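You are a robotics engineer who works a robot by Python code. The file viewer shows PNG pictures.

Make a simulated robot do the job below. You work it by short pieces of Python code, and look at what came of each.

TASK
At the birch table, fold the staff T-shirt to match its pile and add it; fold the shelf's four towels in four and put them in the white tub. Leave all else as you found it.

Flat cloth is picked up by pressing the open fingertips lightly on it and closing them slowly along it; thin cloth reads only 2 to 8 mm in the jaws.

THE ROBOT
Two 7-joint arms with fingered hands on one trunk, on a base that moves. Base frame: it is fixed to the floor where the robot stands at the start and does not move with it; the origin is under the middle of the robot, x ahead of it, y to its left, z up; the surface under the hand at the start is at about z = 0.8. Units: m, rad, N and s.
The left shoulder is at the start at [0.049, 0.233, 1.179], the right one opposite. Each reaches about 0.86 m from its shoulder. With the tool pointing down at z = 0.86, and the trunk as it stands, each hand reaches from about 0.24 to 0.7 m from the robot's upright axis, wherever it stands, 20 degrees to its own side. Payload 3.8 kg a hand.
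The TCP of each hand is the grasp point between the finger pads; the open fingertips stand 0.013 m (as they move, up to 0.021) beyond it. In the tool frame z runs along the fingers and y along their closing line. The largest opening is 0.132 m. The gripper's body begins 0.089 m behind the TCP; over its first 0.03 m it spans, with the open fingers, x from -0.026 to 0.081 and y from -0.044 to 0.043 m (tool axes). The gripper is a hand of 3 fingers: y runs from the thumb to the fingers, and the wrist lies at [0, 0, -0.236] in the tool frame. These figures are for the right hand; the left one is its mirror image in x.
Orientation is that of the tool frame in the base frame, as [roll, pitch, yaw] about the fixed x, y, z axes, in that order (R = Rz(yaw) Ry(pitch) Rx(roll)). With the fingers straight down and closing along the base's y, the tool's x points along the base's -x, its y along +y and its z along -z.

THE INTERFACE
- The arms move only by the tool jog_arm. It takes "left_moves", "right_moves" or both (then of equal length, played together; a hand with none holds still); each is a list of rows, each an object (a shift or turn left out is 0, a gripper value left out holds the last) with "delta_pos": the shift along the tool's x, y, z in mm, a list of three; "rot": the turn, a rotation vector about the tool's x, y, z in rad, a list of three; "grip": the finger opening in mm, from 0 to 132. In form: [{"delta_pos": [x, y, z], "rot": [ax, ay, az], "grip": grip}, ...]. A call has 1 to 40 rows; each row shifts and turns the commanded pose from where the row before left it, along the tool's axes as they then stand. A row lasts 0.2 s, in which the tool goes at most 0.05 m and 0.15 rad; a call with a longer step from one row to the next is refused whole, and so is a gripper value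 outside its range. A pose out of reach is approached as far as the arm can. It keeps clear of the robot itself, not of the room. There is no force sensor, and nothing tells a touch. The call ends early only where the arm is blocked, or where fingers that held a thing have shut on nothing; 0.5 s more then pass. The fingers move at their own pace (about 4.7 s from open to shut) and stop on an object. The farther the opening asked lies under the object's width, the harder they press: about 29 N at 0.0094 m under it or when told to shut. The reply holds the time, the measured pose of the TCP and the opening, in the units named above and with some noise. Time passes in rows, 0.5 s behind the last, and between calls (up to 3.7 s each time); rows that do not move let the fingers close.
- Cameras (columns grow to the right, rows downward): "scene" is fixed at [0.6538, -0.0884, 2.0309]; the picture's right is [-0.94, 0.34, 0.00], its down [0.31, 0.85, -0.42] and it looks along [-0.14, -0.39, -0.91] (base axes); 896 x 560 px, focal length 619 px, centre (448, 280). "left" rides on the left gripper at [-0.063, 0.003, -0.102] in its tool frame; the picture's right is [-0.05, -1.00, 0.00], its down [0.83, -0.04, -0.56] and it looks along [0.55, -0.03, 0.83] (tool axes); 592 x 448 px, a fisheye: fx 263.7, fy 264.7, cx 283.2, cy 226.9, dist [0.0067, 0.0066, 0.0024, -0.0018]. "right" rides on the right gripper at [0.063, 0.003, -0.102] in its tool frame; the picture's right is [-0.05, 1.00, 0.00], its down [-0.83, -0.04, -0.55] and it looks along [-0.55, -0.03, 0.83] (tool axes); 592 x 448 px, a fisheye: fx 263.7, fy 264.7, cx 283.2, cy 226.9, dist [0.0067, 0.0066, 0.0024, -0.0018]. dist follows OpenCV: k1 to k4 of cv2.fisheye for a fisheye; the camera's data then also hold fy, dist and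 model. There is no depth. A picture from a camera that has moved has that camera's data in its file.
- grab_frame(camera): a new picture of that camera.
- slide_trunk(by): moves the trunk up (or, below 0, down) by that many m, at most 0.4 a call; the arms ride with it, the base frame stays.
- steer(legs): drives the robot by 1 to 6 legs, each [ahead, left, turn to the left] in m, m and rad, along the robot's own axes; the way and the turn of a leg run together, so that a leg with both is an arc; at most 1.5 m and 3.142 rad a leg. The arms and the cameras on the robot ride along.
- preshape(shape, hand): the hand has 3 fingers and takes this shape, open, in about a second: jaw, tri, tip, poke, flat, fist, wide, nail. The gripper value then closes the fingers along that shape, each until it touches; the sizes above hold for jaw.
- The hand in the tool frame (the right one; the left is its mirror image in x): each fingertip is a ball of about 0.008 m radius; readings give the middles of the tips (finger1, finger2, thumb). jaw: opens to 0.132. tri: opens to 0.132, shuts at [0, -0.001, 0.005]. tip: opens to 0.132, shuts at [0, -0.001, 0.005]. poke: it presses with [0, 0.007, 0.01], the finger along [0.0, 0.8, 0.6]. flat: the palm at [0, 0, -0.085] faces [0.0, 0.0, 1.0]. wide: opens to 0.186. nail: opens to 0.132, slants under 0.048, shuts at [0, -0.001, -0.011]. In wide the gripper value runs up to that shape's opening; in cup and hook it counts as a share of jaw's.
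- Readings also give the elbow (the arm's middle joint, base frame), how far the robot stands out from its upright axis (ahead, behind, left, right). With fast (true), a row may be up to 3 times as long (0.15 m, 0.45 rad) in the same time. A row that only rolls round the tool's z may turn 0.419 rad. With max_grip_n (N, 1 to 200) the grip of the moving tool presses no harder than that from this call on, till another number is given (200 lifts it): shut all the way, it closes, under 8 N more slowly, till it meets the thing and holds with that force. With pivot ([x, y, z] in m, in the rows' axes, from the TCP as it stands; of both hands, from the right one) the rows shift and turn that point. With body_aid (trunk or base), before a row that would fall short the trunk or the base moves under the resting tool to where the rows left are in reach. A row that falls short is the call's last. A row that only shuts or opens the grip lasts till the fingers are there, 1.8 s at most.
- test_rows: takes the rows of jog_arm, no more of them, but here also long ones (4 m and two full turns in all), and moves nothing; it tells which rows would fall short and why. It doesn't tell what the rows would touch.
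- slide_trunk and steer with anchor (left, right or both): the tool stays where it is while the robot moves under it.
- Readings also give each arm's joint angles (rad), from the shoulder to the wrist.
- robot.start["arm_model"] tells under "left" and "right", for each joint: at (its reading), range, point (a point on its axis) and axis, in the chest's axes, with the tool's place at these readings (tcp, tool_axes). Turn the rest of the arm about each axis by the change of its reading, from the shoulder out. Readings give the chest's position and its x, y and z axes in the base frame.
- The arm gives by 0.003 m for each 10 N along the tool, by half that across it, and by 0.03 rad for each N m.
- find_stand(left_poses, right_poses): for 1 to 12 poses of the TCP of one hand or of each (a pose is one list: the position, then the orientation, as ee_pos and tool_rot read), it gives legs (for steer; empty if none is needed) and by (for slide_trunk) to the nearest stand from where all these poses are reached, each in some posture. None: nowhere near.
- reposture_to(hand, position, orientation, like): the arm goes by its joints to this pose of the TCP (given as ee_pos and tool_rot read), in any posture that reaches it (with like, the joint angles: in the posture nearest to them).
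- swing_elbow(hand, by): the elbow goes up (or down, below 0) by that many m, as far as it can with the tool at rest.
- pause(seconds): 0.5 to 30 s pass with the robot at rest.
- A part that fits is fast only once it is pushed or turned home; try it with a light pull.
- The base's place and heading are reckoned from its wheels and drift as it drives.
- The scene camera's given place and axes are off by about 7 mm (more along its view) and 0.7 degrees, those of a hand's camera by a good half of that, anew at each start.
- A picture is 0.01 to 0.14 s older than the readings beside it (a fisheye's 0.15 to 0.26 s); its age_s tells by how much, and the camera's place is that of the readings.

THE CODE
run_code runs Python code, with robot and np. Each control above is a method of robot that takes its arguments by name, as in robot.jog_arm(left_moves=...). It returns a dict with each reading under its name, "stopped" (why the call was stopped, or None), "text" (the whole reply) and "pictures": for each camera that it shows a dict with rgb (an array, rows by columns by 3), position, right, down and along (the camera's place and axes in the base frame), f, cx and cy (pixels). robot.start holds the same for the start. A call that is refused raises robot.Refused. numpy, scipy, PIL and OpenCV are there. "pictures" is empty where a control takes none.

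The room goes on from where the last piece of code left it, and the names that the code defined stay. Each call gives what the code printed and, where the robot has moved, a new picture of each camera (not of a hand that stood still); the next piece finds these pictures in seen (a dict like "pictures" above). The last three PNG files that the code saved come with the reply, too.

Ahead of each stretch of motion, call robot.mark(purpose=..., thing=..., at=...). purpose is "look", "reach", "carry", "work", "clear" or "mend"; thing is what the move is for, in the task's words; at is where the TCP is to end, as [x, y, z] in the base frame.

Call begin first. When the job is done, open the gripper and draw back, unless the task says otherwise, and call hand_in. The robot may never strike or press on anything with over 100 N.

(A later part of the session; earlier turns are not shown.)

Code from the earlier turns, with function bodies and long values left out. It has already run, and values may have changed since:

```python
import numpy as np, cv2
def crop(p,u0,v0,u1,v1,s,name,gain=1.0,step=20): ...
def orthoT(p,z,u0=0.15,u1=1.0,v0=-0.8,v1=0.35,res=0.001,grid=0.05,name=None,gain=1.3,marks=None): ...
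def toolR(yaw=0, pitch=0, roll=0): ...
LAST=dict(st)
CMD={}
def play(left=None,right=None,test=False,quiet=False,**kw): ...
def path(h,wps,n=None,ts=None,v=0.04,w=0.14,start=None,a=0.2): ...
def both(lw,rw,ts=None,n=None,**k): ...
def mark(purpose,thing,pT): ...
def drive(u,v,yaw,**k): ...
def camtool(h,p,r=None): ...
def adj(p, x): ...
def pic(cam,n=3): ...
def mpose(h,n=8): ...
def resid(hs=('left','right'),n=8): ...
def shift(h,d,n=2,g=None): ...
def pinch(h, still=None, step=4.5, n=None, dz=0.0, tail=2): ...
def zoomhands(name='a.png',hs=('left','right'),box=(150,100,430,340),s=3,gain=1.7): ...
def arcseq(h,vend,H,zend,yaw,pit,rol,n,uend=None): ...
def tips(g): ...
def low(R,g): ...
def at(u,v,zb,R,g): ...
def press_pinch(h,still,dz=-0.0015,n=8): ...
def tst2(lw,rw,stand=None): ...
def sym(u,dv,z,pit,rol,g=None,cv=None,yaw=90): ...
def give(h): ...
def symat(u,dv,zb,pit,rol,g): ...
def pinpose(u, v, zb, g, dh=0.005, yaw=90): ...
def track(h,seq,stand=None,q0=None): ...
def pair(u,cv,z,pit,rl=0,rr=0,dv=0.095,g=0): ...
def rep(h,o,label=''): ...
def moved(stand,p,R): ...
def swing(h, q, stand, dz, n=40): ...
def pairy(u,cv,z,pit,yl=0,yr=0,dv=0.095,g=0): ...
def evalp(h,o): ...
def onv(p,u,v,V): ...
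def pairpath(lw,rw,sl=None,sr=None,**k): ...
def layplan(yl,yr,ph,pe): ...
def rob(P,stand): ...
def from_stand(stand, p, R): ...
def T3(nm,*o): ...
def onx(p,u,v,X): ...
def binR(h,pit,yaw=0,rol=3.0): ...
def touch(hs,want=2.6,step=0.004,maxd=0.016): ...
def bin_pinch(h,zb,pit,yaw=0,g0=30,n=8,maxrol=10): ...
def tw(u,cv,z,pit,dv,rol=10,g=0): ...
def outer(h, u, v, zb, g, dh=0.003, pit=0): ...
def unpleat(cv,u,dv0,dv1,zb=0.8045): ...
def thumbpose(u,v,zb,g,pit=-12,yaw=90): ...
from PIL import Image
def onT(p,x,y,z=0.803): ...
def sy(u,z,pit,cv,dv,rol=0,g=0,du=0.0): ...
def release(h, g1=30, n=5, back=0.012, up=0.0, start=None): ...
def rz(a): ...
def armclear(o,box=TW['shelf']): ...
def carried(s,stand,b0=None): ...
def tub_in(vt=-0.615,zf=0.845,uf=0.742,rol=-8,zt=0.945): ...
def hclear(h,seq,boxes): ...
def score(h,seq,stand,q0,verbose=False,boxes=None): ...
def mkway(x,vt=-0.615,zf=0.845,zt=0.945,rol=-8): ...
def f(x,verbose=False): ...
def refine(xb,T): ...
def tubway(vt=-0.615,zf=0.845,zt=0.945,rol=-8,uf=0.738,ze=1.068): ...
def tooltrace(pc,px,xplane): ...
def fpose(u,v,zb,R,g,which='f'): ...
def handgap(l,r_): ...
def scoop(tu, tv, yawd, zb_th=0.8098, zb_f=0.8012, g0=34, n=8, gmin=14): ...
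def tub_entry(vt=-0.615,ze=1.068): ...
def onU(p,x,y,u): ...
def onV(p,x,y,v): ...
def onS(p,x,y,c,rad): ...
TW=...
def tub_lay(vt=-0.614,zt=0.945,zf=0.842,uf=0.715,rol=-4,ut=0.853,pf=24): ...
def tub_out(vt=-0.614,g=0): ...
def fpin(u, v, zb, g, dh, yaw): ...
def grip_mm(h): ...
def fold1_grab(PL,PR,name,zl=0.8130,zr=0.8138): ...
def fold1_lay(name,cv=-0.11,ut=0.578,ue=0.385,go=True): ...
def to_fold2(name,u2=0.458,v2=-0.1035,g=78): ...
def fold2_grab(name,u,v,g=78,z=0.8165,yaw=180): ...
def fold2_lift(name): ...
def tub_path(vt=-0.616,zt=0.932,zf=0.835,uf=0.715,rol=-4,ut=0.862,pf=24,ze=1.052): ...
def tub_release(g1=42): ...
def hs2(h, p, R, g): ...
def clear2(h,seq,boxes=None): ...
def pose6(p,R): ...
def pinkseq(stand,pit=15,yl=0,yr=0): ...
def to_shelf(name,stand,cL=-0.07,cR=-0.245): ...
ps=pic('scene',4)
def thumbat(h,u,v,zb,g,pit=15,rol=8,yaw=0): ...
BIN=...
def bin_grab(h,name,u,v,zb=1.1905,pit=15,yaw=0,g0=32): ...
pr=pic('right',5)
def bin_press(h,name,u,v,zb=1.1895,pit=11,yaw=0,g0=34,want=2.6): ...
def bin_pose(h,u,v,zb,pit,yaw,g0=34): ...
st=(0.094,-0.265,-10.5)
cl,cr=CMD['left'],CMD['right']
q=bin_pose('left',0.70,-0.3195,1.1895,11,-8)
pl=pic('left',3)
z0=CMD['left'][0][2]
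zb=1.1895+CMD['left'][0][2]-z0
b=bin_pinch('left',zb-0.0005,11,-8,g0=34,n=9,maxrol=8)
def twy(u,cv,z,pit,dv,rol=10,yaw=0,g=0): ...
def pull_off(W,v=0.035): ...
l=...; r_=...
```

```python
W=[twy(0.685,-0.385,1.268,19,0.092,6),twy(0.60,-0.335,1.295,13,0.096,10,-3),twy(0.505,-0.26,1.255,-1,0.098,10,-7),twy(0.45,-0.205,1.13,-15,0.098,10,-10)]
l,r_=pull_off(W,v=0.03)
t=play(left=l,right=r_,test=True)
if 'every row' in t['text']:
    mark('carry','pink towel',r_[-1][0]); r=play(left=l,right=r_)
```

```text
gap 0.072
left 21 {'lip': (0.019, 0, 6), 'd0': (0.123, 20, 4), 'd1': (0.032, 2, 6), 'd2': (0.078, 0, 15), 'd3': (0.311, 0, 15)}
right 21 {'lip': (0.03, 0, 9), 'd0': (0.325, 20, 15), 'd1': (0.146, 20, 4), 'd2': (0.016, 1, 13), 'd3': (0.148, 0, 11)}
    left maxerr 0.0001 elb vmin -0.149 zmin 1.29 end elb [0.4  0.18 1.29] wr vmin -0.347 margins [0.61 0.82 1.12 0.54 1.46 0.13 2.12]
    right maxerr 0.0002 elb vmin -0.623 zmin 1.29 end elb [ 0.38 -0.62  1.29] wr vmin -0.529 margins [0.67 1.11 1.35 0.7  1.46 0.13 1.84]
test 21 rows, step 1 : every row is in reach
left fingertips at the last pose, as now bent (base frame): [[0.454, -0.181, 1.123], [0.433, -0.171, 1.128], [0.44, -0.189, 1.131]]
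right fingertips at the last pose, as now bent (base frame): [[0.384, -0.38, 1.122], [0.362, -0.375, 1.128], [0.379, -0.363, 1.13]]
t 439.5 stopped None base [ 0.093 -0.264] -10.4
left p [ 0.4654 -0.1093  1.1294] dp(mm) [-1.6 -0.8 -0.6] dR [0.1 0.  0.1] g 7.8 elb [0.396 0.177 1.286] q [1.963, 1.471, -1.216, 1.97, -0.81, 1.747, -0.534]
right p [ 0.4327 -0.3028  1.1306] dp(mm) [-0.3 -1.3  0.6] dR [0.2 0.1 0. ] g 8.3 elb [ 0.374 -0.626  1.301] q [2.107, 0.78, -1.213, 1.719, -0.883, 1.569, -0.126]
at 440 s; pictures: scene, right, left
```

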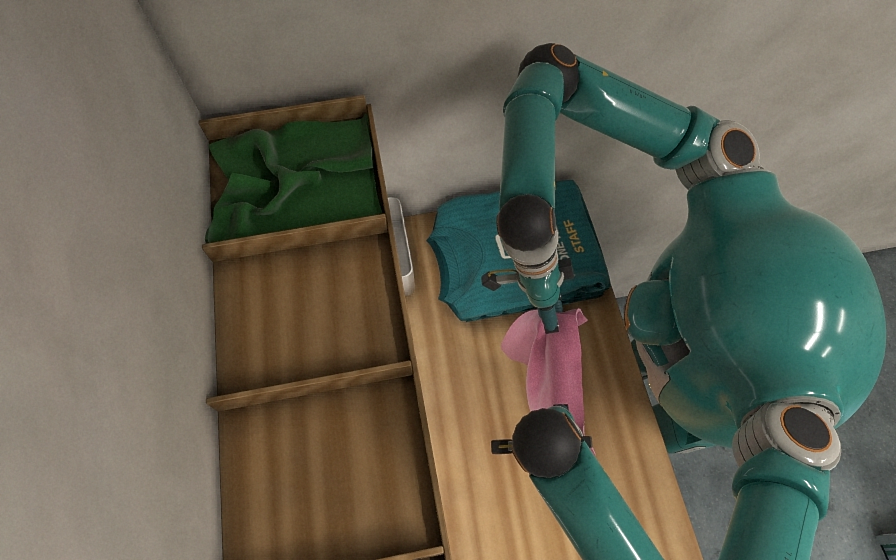

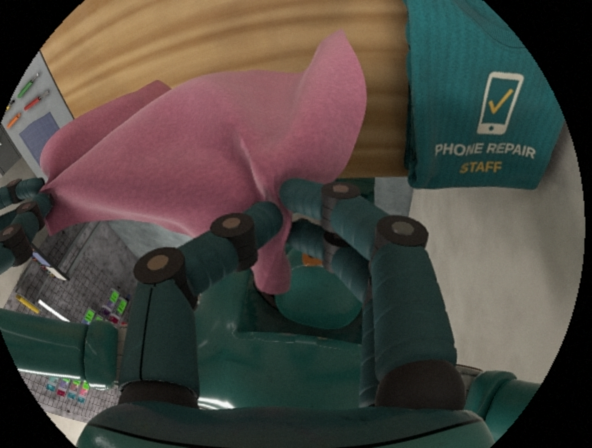

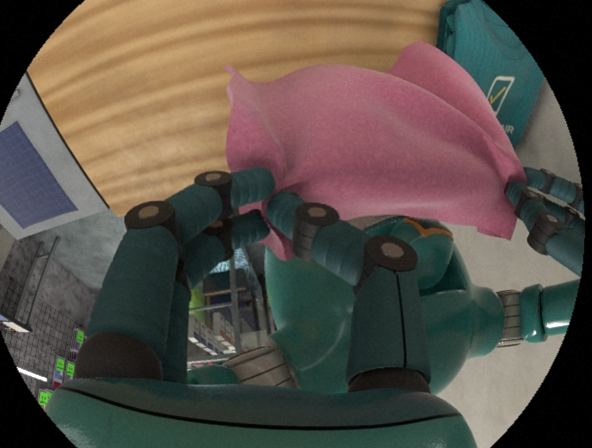

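```python
def lay_flat(name,cv=-0.11,dv=0.101,ue=0.305,go=True,dv1=0.138):
    W=[tw(0.53,cv-0.015,1.115,10,dv,10),tw(0.588,cv,1.068,22,dv,10),tw(0.555,cv,1.015,18,dv,10),tw(0.455,cv,0.92,8,dv,8),tw(0.36,cv,0.85,0,dv,4),tw(ue,cv,0.8195,-1,dv-0.002,0)]
    l,r_=pairpath([w[0] for w in W],[w[1] for w in W],v=0.03,a=0.15)
    gs=[13,18,24,30,36,40]
    for i,g in enumerate(gs):
        d=dv+0.011+(dv1-dv-0.011)*(i+1)/len(gs); dh=np.interp(g,[10,40],[0.002,0.009])
        l.append(outer('left',ue,cv+d,0.8025,g,dh)); r_.append(outer('right',ue,cv-d,0.8032,g,dh))
    rep('left',track('left',l)); rep('right',track('right',r_)); clear2('left',l,{'shelf':TW['shelf']}); clear2('right',r_,{'shelf':TW['shelf']})
    t=play(left=l,right=r_,test=True)
    if go and 'every row' in t['text']:
        mark('carry',name,r_[-1][0]); return play(left=l,right=r_)
def flatmap(z=0.804,n=3,res=0.0008,box=(0.22,0.64,-0.32,0.10),marks=None):
    global ps,pl,pr
    ps=pic('scene',n); pl=pic('left',n); pr=pic('right',n)
    ims=[orthoT(p,z,*box,res,marks=marks,gain=1.6) for p in (pl,pr,ps)]
    Image.fromarray(np.hstack(ims)).save('o.png')
mark('carry','pink towel',[0.305,-0.21,0.82])
drive(0.0,-0.12,0,anchor='both')
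r=lay_flat('pink towel')
flatmap()
```

```text
t 444.6 stopped None base [ 0.002 -0.119] -0.1
left p [ 0.4677 -0.1107  1.1298] dp(mm) [0. 0. 0.] dR [0. 0. 0.] g 7.8 elb [0.355 0.148 1.29 ] q [2.107, 0.663, -1.321, 1.171, -0.949, 1.803, -0.698]
right p [ 0.4336 -0.3048  1.1296] dp(mm) [0. 0. 0.] dR [0. 0. 0.] g 8.3 elb [ 0.282 -0.557  1.279] q [1.96, 1.222, -1.239, 1.62, -0.923, 1.768, -0.473]
    left maxerr 0.0002 elb vmin 0.158 zmin 1.16 end elb [0.31 0.31 1.17] wr vmin -0.074 margins [0.86 1.1  0.87 0.14 0.94 0.23 2.32]
    right maxerr 0.0002 elb vmin -0.553 zmin 1.14 end elb [ 0.32 -0.54  1.15] wr vmin -0.347 margins [0.96 1.25 0.96 0.17 0.94 0.25 2.49]
left 32 {'shelf': (0.019, 8, 4)}
right 32 {'shelf': (0.019, 8, 4)}
test 32 rows, step 1 : every row is in reach
left fingertips at the last pose, as now bent (base frame): [[0.314, -0.045, 0.815], [0.29, -0.04, 0.814], [0.3, -0.055, 0.82]]
right fingertips at the last pose, as now bent (base frame): [[0.275, -0.277, 0.816], [0.251, -0.275, 0.815], [0.266, -0.259, 0.821]]
t 452.3 stopped None base [ 0.002 -0.119] -0.1
left p [3.053e-01 2.000e-04 8.203e-01] dp(mm) [ 0.3 -0.5  1. ] dR [ 0.4  0.1 -0.2] g 44.1 elb [0.312 0.311 1.164] q [1.587, 1.077, -1.663, 2.37, -1.915, 1.084, 0.127]
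right p [ 0.3053 -0.2203  0.8212] dp(mm) [0.3 0.4 1.2] dR [-0.  0. -0.] g 44.5 elb [ 0.319 -0.539  1.147] q [1.546, 1.007, -1.592, 2.347, -1.918, 1.141, 0.157]
at 452 s; pictures: scene, right, left, o.png
```

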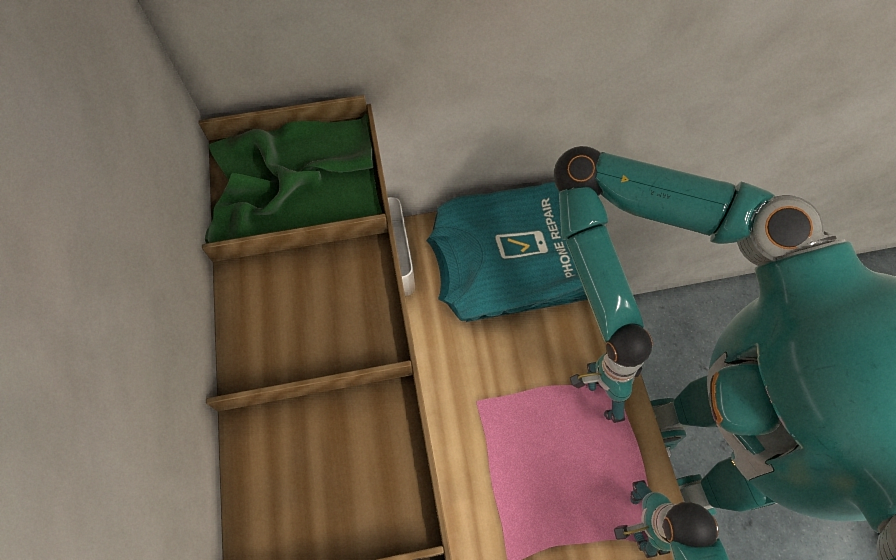

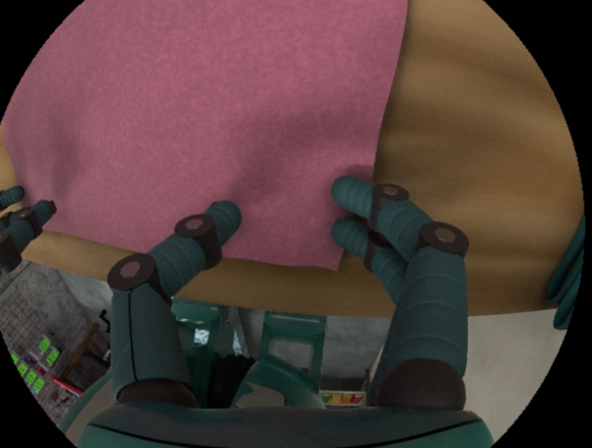

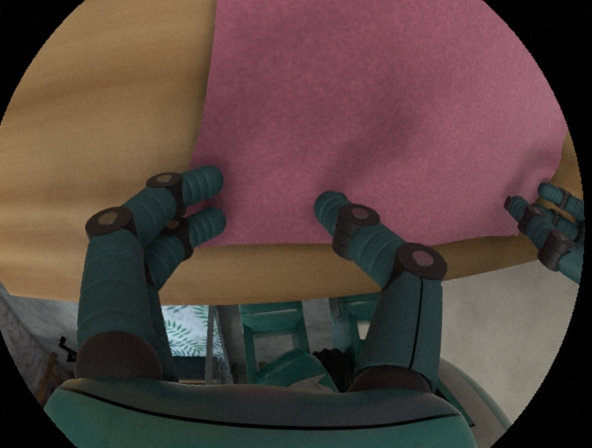

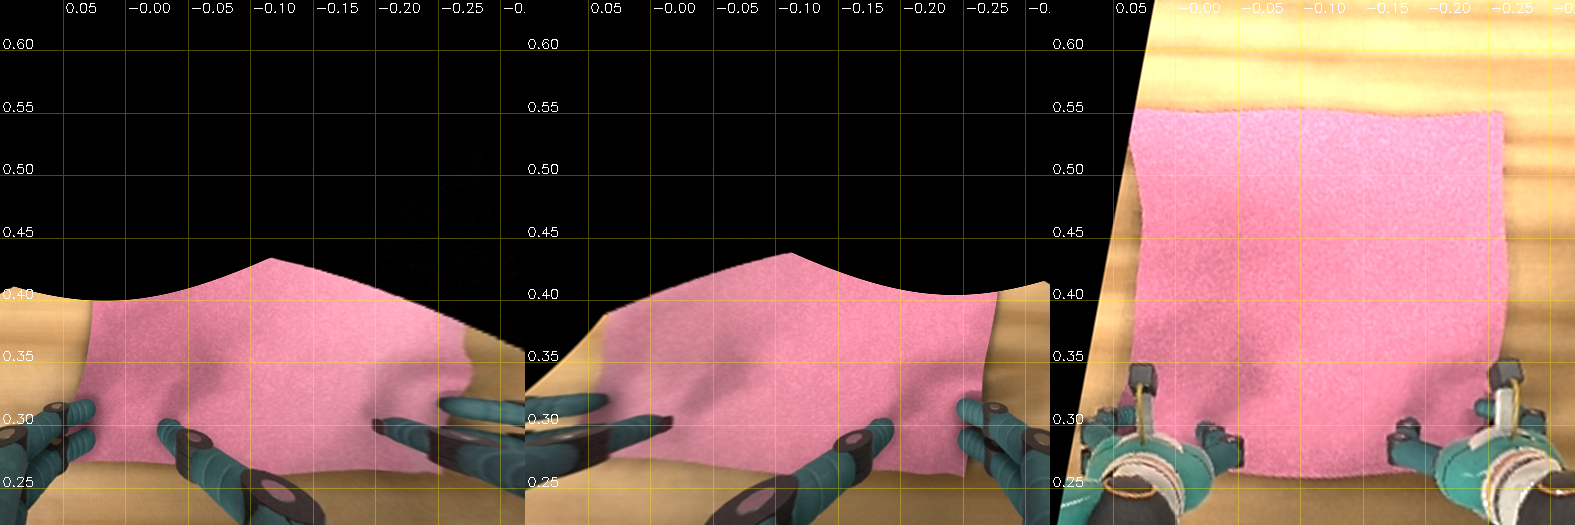

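```python
def to_fold1(name,PL,PR):
    d=np.array(PL)-np.array(PR); yaw=np.degrees(np.arctan2(d[1],d[0]))
    a,b=CMD['left'],CMD['right']
    lw=[(a[0]+[0.004,0,0.025],a[1],38),([*(np.array(PL)+a[0][:2])/2,0.868],toolR(yaw/2),36),([*PL,0.855],toolR(yaw),36)]
    rw=[(b[0]+[0.004,0,0.025],b[1],38),([*(np.array(PR)+b[0][:2])/2,0.868],toolR(90+yaw/2),36),([*PR,0.855],toolR(yaw),36)]
    l,r_=both(lw,rw,ts=[0.12,0.56,1])
    t=play(left=l,right=r_,test=True)
    if 'every row' in t['text']:
        mark('reach',name,[*PR,0.855]); r=play(left=l,right=r_)
        flatmap(marks=[CMD['left'][0],CMD['right'][0]]); return r
r=to_fold1('pink towel',(0.417,-0.014),(0.413,-0.235))
```

```text
test 16 rows, step 1 : every row is in reach
left fingertips at the last pose, as now bent (base frame): [[0.38, -0.065, 0.85], [0.375, -0.089, 0.85], [0.437, -0.088, 0.851]]
right fingertips at the last pose, as now bent (base frame): [[0.334, -0.305, 0.85], [0.339, -0.282, 0.85], [0.397, -0.305, 0.852]]
t 456.0 stopped None base [ 0.002 -0.119] -0.1
left p [ 0.4168 -0.0146  0.8554] dp(mm) [-0.2 -0.6  0.4] dR [0.2 0.3 0. ] g 37.1 elb [0.344 0.26  1.182] q [1.703, 0.922, -1.559, 1.962, -1.621, 1.274, 1.393]
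right p [ 0.4129 -0.235   0.8556] dp(mm) [-0.1  0.   0.6] dR [-0.1  0.1 -0.1] g 35.9 elb [ 0.335 -0.513  1.165] q [1.628, 0.941, -1.471, 1.984, -1.662, 1.335, 1.417]
at 456 s; pictures: scene, right, left, o.png
```

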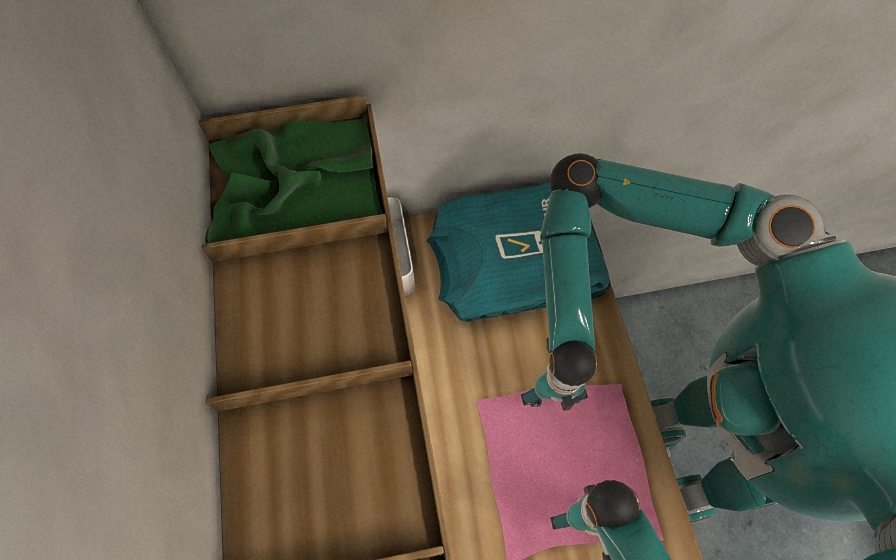

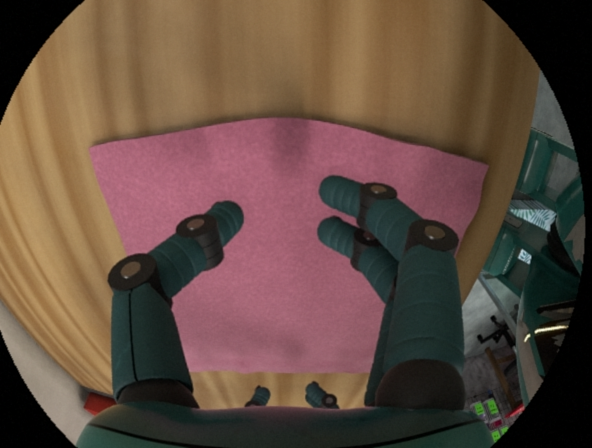

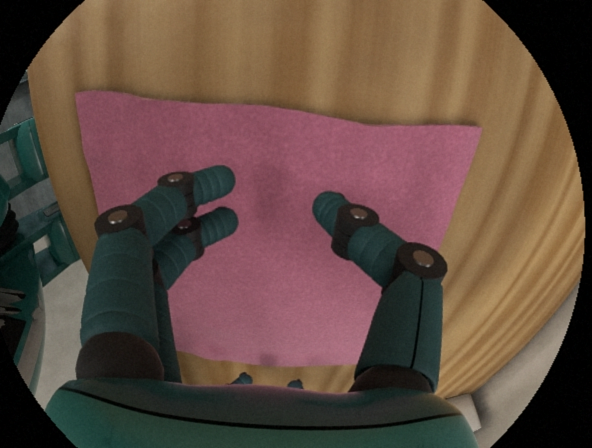

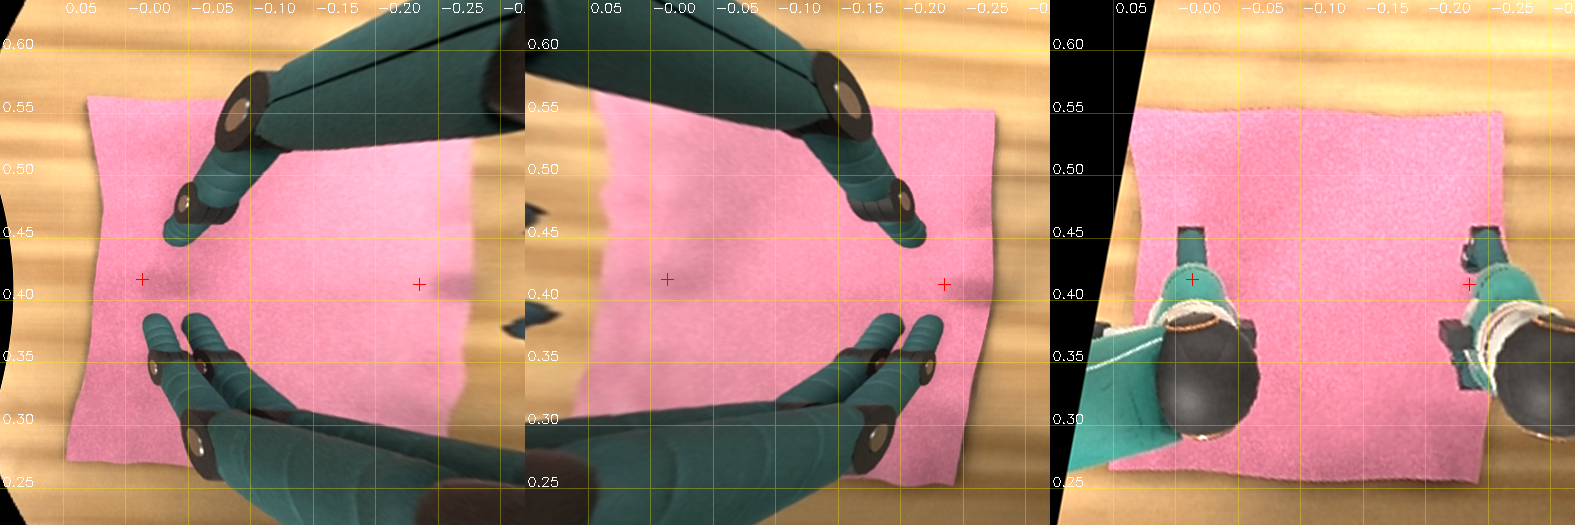

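```python
r=fold1_grab((0.4205,-0.016),(0.409,-0.235),'pink towel',zl=0.8134,zr=0.8138)
```

```text
give 2.2999999999999687 3.0000000000000027
t 460.1 stopped None base [ 0.002 -0.119] -0.1
left p [ 0.4202 -0.016   0.8143] dp(mm) [-0.3  0.   0.9] dR [ 0.1 -0.  -0.1] g 9.0 elb [0.347 0.254 1.156] q [1.634, 0.873, -1.593, 1.908, -1.705, 1.223, 1.356]
right p [ 0.4086 -0.2344  0.8158] dp(mm) [-0.4  0.6  2. ] dR [-0.1  0.1  0.1] g 10.9 elb [ 0.336 -0.511  1.14 ] q [1.559, 0.904, -1.506, 1.96, -1.749, 1.29, 1.463]
at 460 s; pictures: scene, right, left
```

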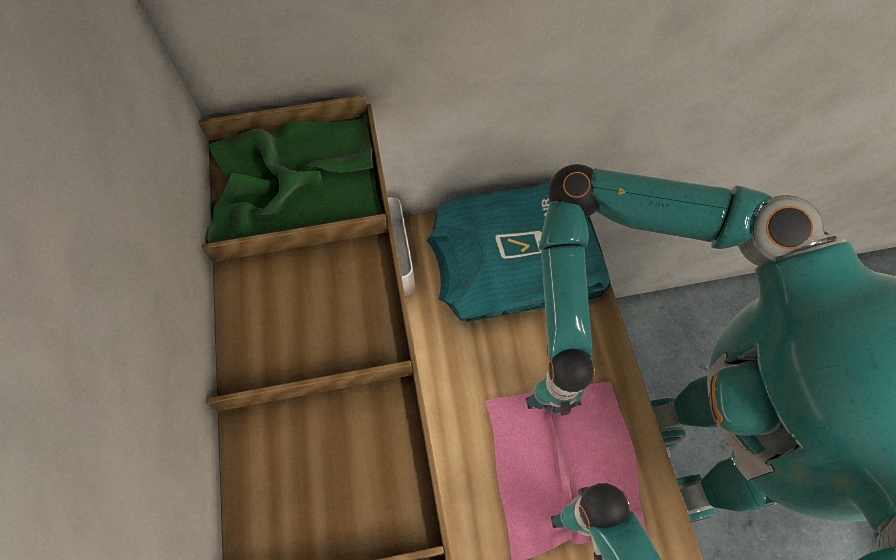

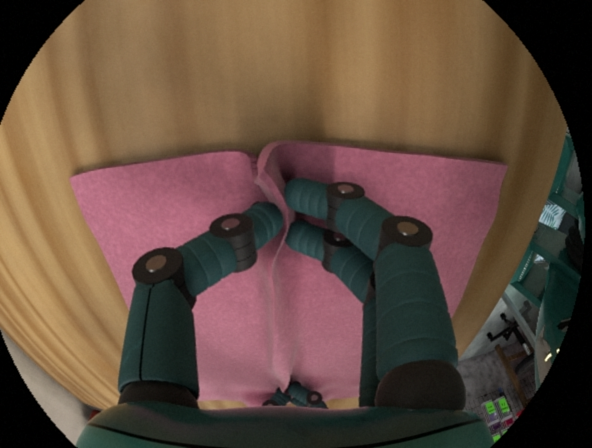

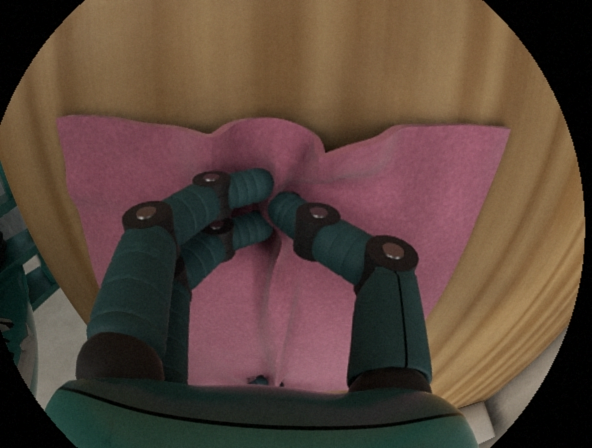

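```python
r=fold1_lay('pink towel')
flatmap(0.807,2,box=(0.33,0.62,-0.32,0.1))
```

```text
left maxerr 0.0003 elb vmin 0.243 zmin 1.13 end elb [0.34 0.27 1.13] wr vmin -0.016 margins [1.1  1.28 0.83 0.08 0.28 0.5  0.96]
    right maxerr 0.0002 elb vmin -0.517 zmin 1.11 end elb [ 0.34 -0.5   1.11] wr vmin -0.235 margins [1.14 1.23 0.9  0.12 0.3  0.45 0.98]
test 29 rows, step 1 : every row is in reach
left fingertips at the last pose, as now bent (base frame): [[0.374, -0.05, 0.822], [0.37, -0.074, 0.822], [0.383, -0.064, 0.831]]
right fingertips at the last pose, as now bent (base frame): [[0.332, -0.29, 0.821], [0.337, -0.267, 0.821], [0.348, -0.281, 0.832]]
t 466.4 stopped None base [ 0.002 -0.119] -0.1
left p [3.819e-01 6.000e-04 8.286e-01] dp(mm) [-0.4  0.5  0.3] dR [ 0.   0.3 -0.2] g 30.6 elb [0.335 0.271 1.131] q [1.539, 0.902, -1.724, 2.429, -2.566, 1.501, 2.037]
right p [ 0.3822 -0.2197  0.829 ] dp(mm) [-0.1  0.4  0.7] dR [ 0.   0.2 -0.1] g 29.2 elb [ 0.339 -0.495  1.113] q [1.506, 0.827, -1.656, 2.391, -2.541, 1.559, 2.018]
at 466 s; pictures: scene, right, left, o.png
```

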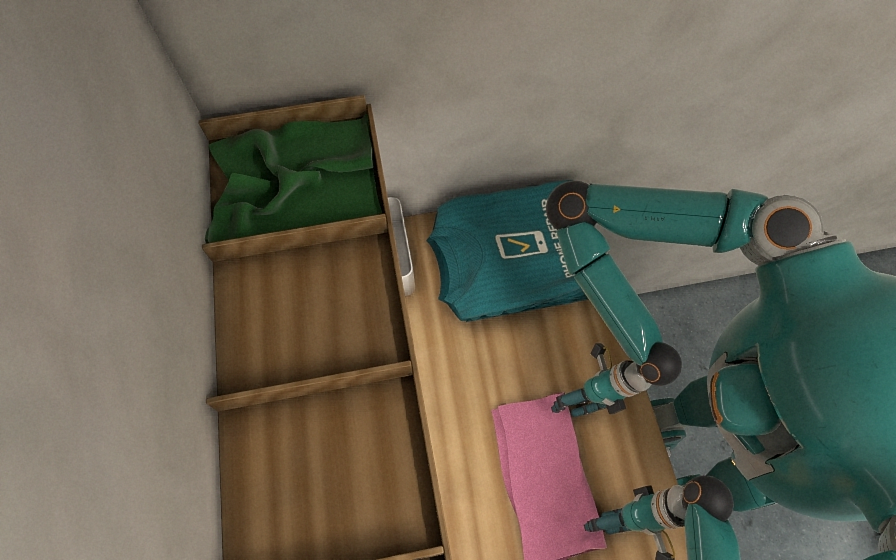

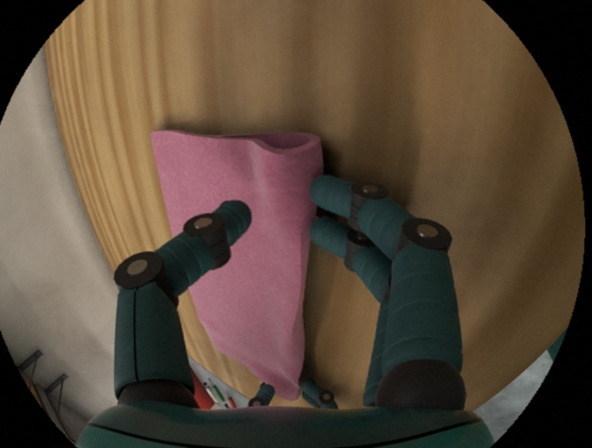

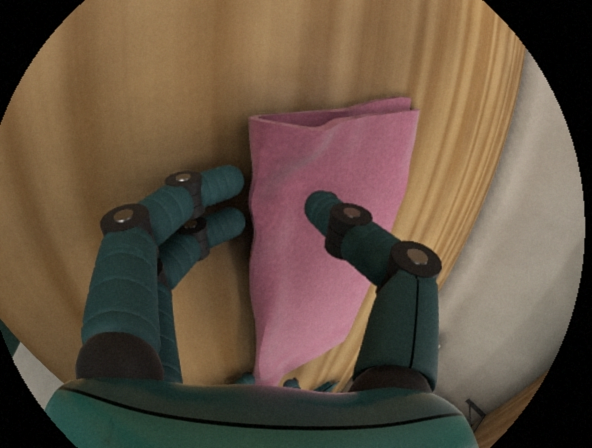

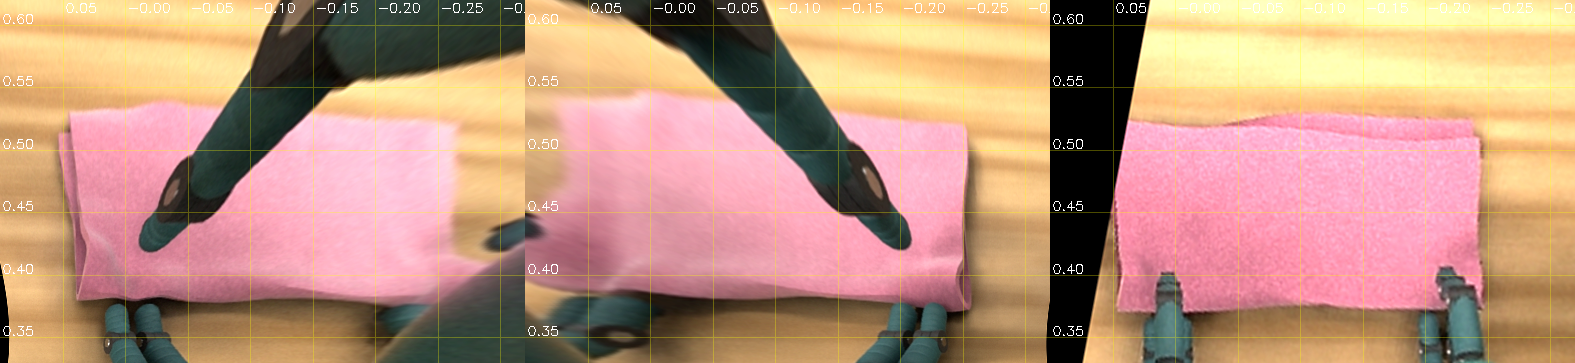

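```python
r=to_fold2('pink towel',0.452,-0.09)
flatmap(0.808,2,box=(0.33,0.62,-0.32,0.1),marks=[CMD['right'][0]])
```

```text
test 10 rows, step 1 : every row is in reach
left fingertips at the last pose, as now bent (base frame): [[0.371, 0.02, 0.923], [0.367, -0.003, 0.925], [0.415, 0.001, 0.928]]
right fingertips at the last pose, as now bent (base frame): [[0.331, -0.223, 0.88], [0.313, -0.208, 0.88], [0.352, -0.179, 0.882]]
t 470.6 stopped None base [ 0.095 -0.088] -5.3
left p [0.4928 0.0681 0.9307] dp(mm) [0. 0. 0.] dR [0. 0. 0.] g 30.7 elb [0.393 0.367 1.232] q [1.735, 1.351, -1.478, 2.253, -1.518, 1.237, 1.281]
right p [ 0.4544 -0.1385  0.8858] dp(mm) [0. 0. 0.] dR [0. 0. 0.] g 77.6 elb [ 0.43  -0.427  1.199] q [1.822, 0.705, -1.541, 2.035, -1.62, 1.311, 0.667]
t 472.2 stopped None base [ 0.096 -0.088] -5.3
left p [0.4933 0.0682 0.9305] dp(mm) [ 0.5  0.1 -0.2] dR [ 0.   0.1 -0. ] g 30.7 elb [0.393 0.367 1.232] q [1.737, 1.351, -1.478, 2.255, -1.52, 1.237, 1.281]
right p [ 0.4525 -0.09    0.8498] dp(mm) [ 0.5  0.  -0.2] dR [-0.2  0.2  0.2] g 77.6 elb [ 0.444 -0.376  1.171] q [1.789, 0.524, -1.567, 1.878, -1.632, 1.292, 0.066]
at 472 s; pictures: scene, right, left, o.png
```

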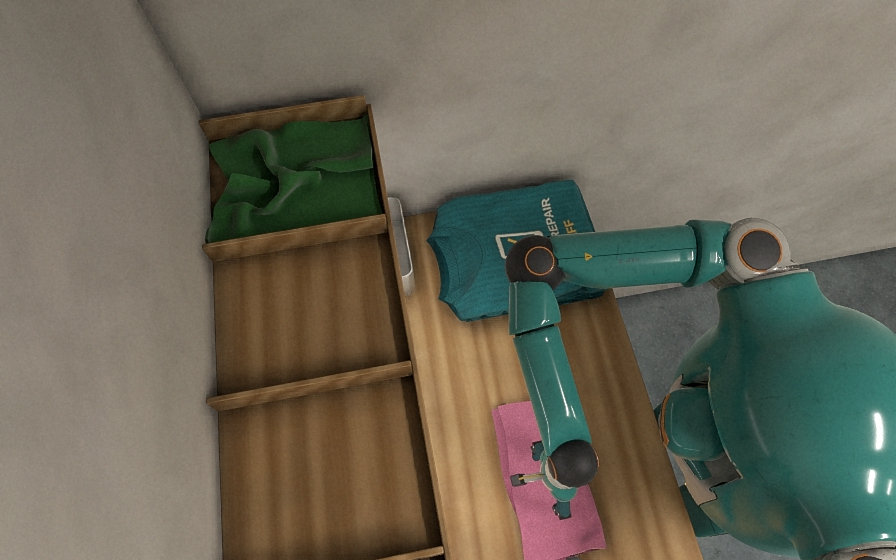

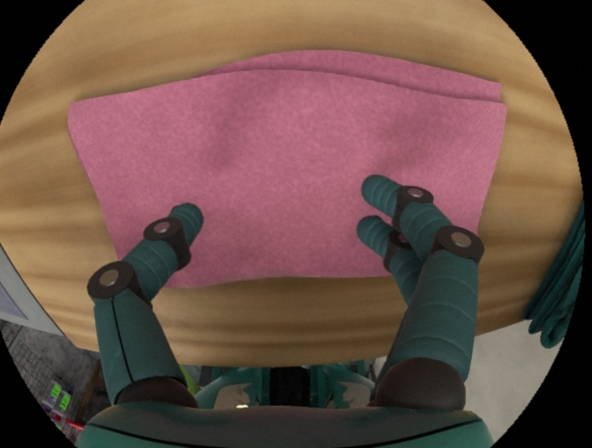

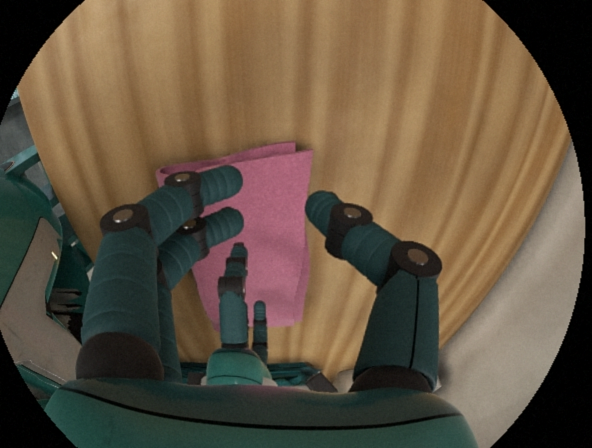

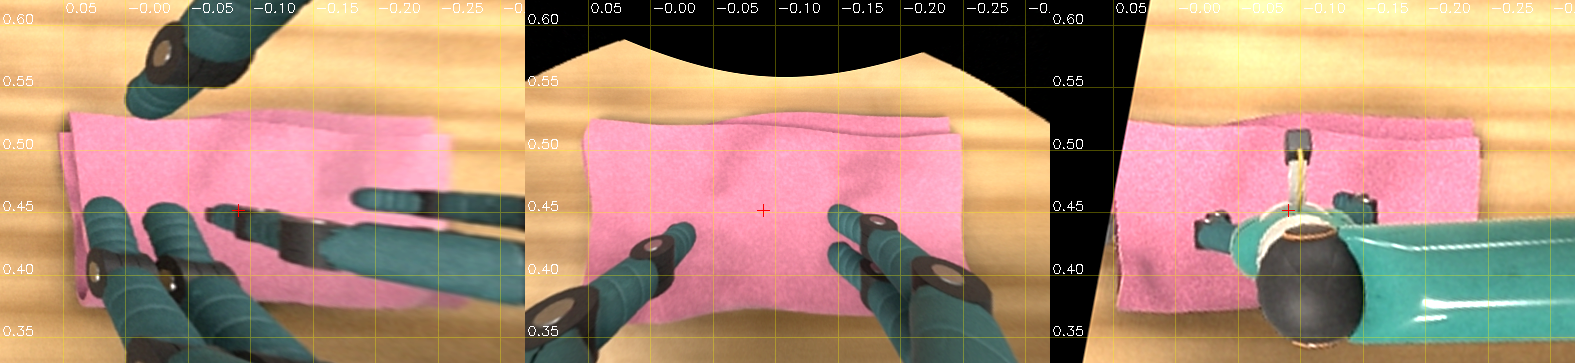

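```python
def fold2_to_tub(name,u,v,g=74,**k):
    r=fold2_grab(name,u,v,g=g)
    gw=LAST['right_grip_width']*1000
    if r['stopped'] or gw<14: print('grip',gw,'- stop'); return r
    p0=CMD['right'][0]; w=tub_path(**k)
    b=path('right',[(p0+[0.002,0,0.065],CMD['right'][1],0),([p0[0]+0.012,p0[1]-0.01,0.945],toolR(172),0),([0.55,-0.18,1.0],rz(10)@toolR(90,18),0)]+w[:3],v=0.04,a=0.08)
    c=path('right',w[3:],start=b[-1],v=0.026,a=0.15)
    s,o=score('right',b+c,None,np.array(LAST['right_joint angles']),True); cl=clear2('right',b+c)
    t=play(right=b+c,test=True)
    if s>0.4 and cl>0.004 and 'every row' in t['text']:
        mark('carry',name,c[-1][0]); return play(right=b+c)
r=fold2_to_tub('pink towel',0.4515,-0.089,zt=0.958,zf=0.868,uf=0.722,ut=0.86,pf=33,rol=-3)
pr=pic('right',5); crop(pr,80,20,400,340,3,'c2.png',2.0)
orthoT(pr,0.845,0.64,0.92,-0.73,-0.49,0.0004,name='o.png',gain=2.0);
```

```text
give 2.4999999999999467
t 478.4 stopped None base [ 0.096 -0.088] -5.3
left p [0.493  0.0682 0.9306] dp(mm) [ 0.2  0.1 -0.1] dR [ 0.   0.1 -0. ] g 30.7 elb [0.393 0.367 1.232] q [1.735, 1.351, -1.478, 2.255, -1.52, 1.237, 1.281]
right p [ 0.4523 -0.0891  0.8183] dp(mm) [ 0.8 -0.1  1.8] dR [-0.3  0.1 -0. ] g 16.1 elb [ 0.444 -0.371  1.151] q [1.74, 0.492, -1.607, 1.843, -1.695, 1.258, 0.072]
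mg 0.42 err 0.0003 elb -0.631 arm 0.023 hand 0.023 dq 0.42 score 0.74
right 51 {'shelf': (0.024, 36, 1), 'tubL': (0.057, 50, 3), 'tubR': (0.037, 50, 4), 'tubF': (0.01, 50, 12), 'tubB': (0.049, 41, 5)}
test 51 rows, step 2 : every row is in reach
right fingertips at the last pose, as now bent (base frame): [[0.6, -0.737, 0.858], [0.604, -0.714, 0.858], [0.619, -0.728, 0.873]]
t 489.7 stopped None base [ 0.096 -0.088] -5.3
left p [0.4932 0.0682 0.9304] dp(mm) [ 0.4  0.2 -0.3] dR [ 0.   0.1 -0. ] g 30.7 elb [0.393 0.367 1.234] q [1.745, 1.351, -1.492, 2.253, -1.518, 1.23, 1.281]
right p [ 0.7218 -0.6166  0.8685] dp(mm) [-0.2 -0.6  0.5] dR [-0.3  0.1 -0. ] g 13.4 elb [ 0.313 -0.589  1.17 ] q [1.485, 1.271, -1.578, 1.131, -1.443, 0.62, 0.11]
at 490 s; pictures: scene, right, c2.png, o.png
```

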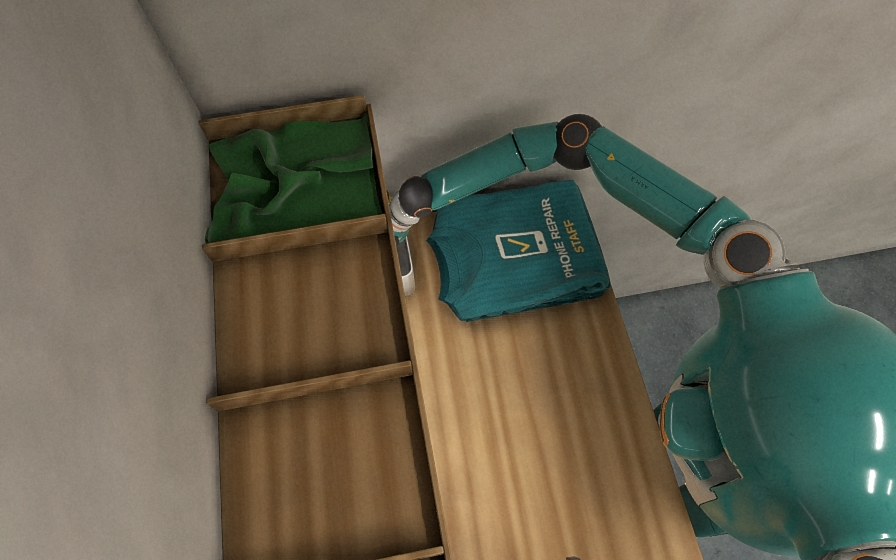

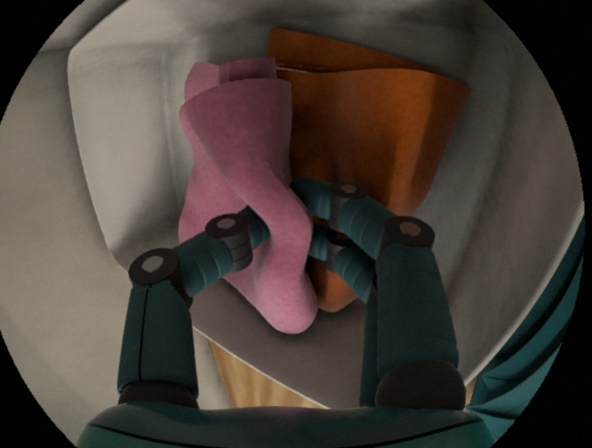

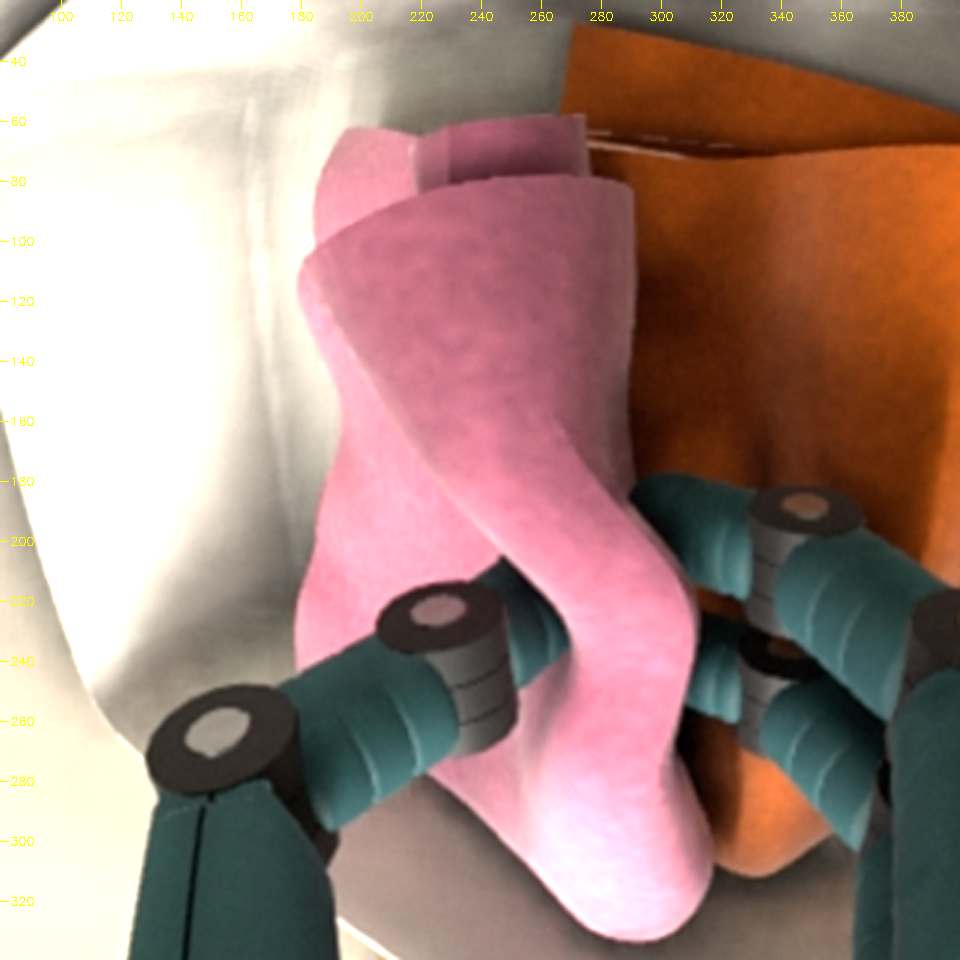

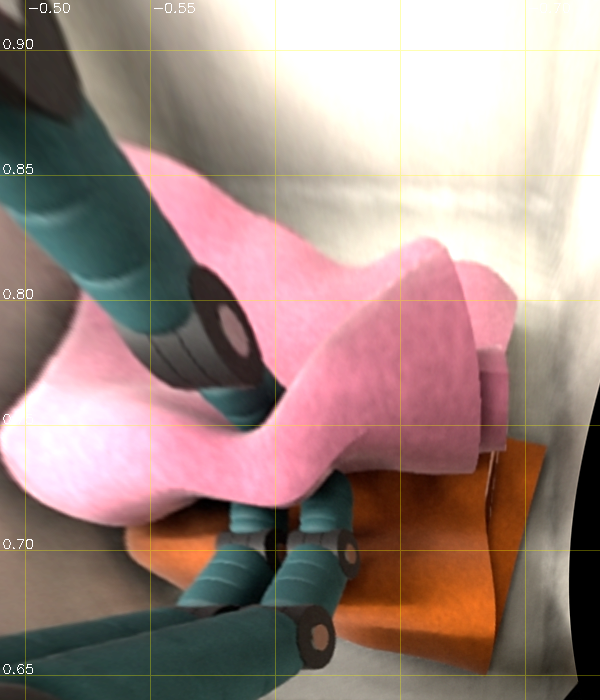

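```python
def tub_let_go(name,du=0.0,zout=0.975):
    p0,R0,_=CMD['right']; pit=np.degrees(np.arcsin(R0[0,2]))
    a=path('right',[(p0+[0.0+du/2,0,0.004],R0,40),(p0+[0.002+du,0,0.014],toolR(90,pit-3,-3),76)],n=10)
    b=path('right',[([p0[0]+0.002+du,p0[1],p0[2]+0.05],toolR(90,pit,-3),78),([0.718,-0.612,zout],toolR(90,44,-4),70)],start=a[-1],v=0.025)
    if clear2('right',a+b)>0.003:
        mark('clear',name,b[-1][0]); return play(right=a+b)
r=tub_let_go('pink towel')
pr=pic('right',6); crop(pr,200,0,520,320,3,'c2.png',1.7)
orthoT(pr,0.84,0.62,0.92,-0.73,-0.49,0.0004,name='o.png',gain=1.7);
```

```text
right 15 {'shelf': (0.037, 11, 0), 'tubL': (0.057, 0, 3), 'tubR': (0.038, 0, 4), 'tubF': (0.006, 2, 12), 'tubB': (0.123, 9, 14)}
t 494.0 stopped None base [ 0.096 -0.088] -5.3
left p [0.4932 0.0682 0.9305] dp(mm) [ 0.4  0.2 -0.2] dR [ 0.   0.1 -0. ] g 30.7 elb [0.393 0.367 1.234] q [1.747, 1.353, -1.491, 2.255, -1.517, 1.232, 1.281]
right p [ 0.7172 -0.612   0.9754] dp(mm) [-0.8 -0.   0.4] dR [-0.2  0.2  0.1] g 70.0 elb [ 0.265 -0.614  1.221] q [1.625, 1.487, -1.59, 1.417, -1.614, 0.555, 0.305]
at 494 s; pictures: scene, right, c2.png, o.png
```

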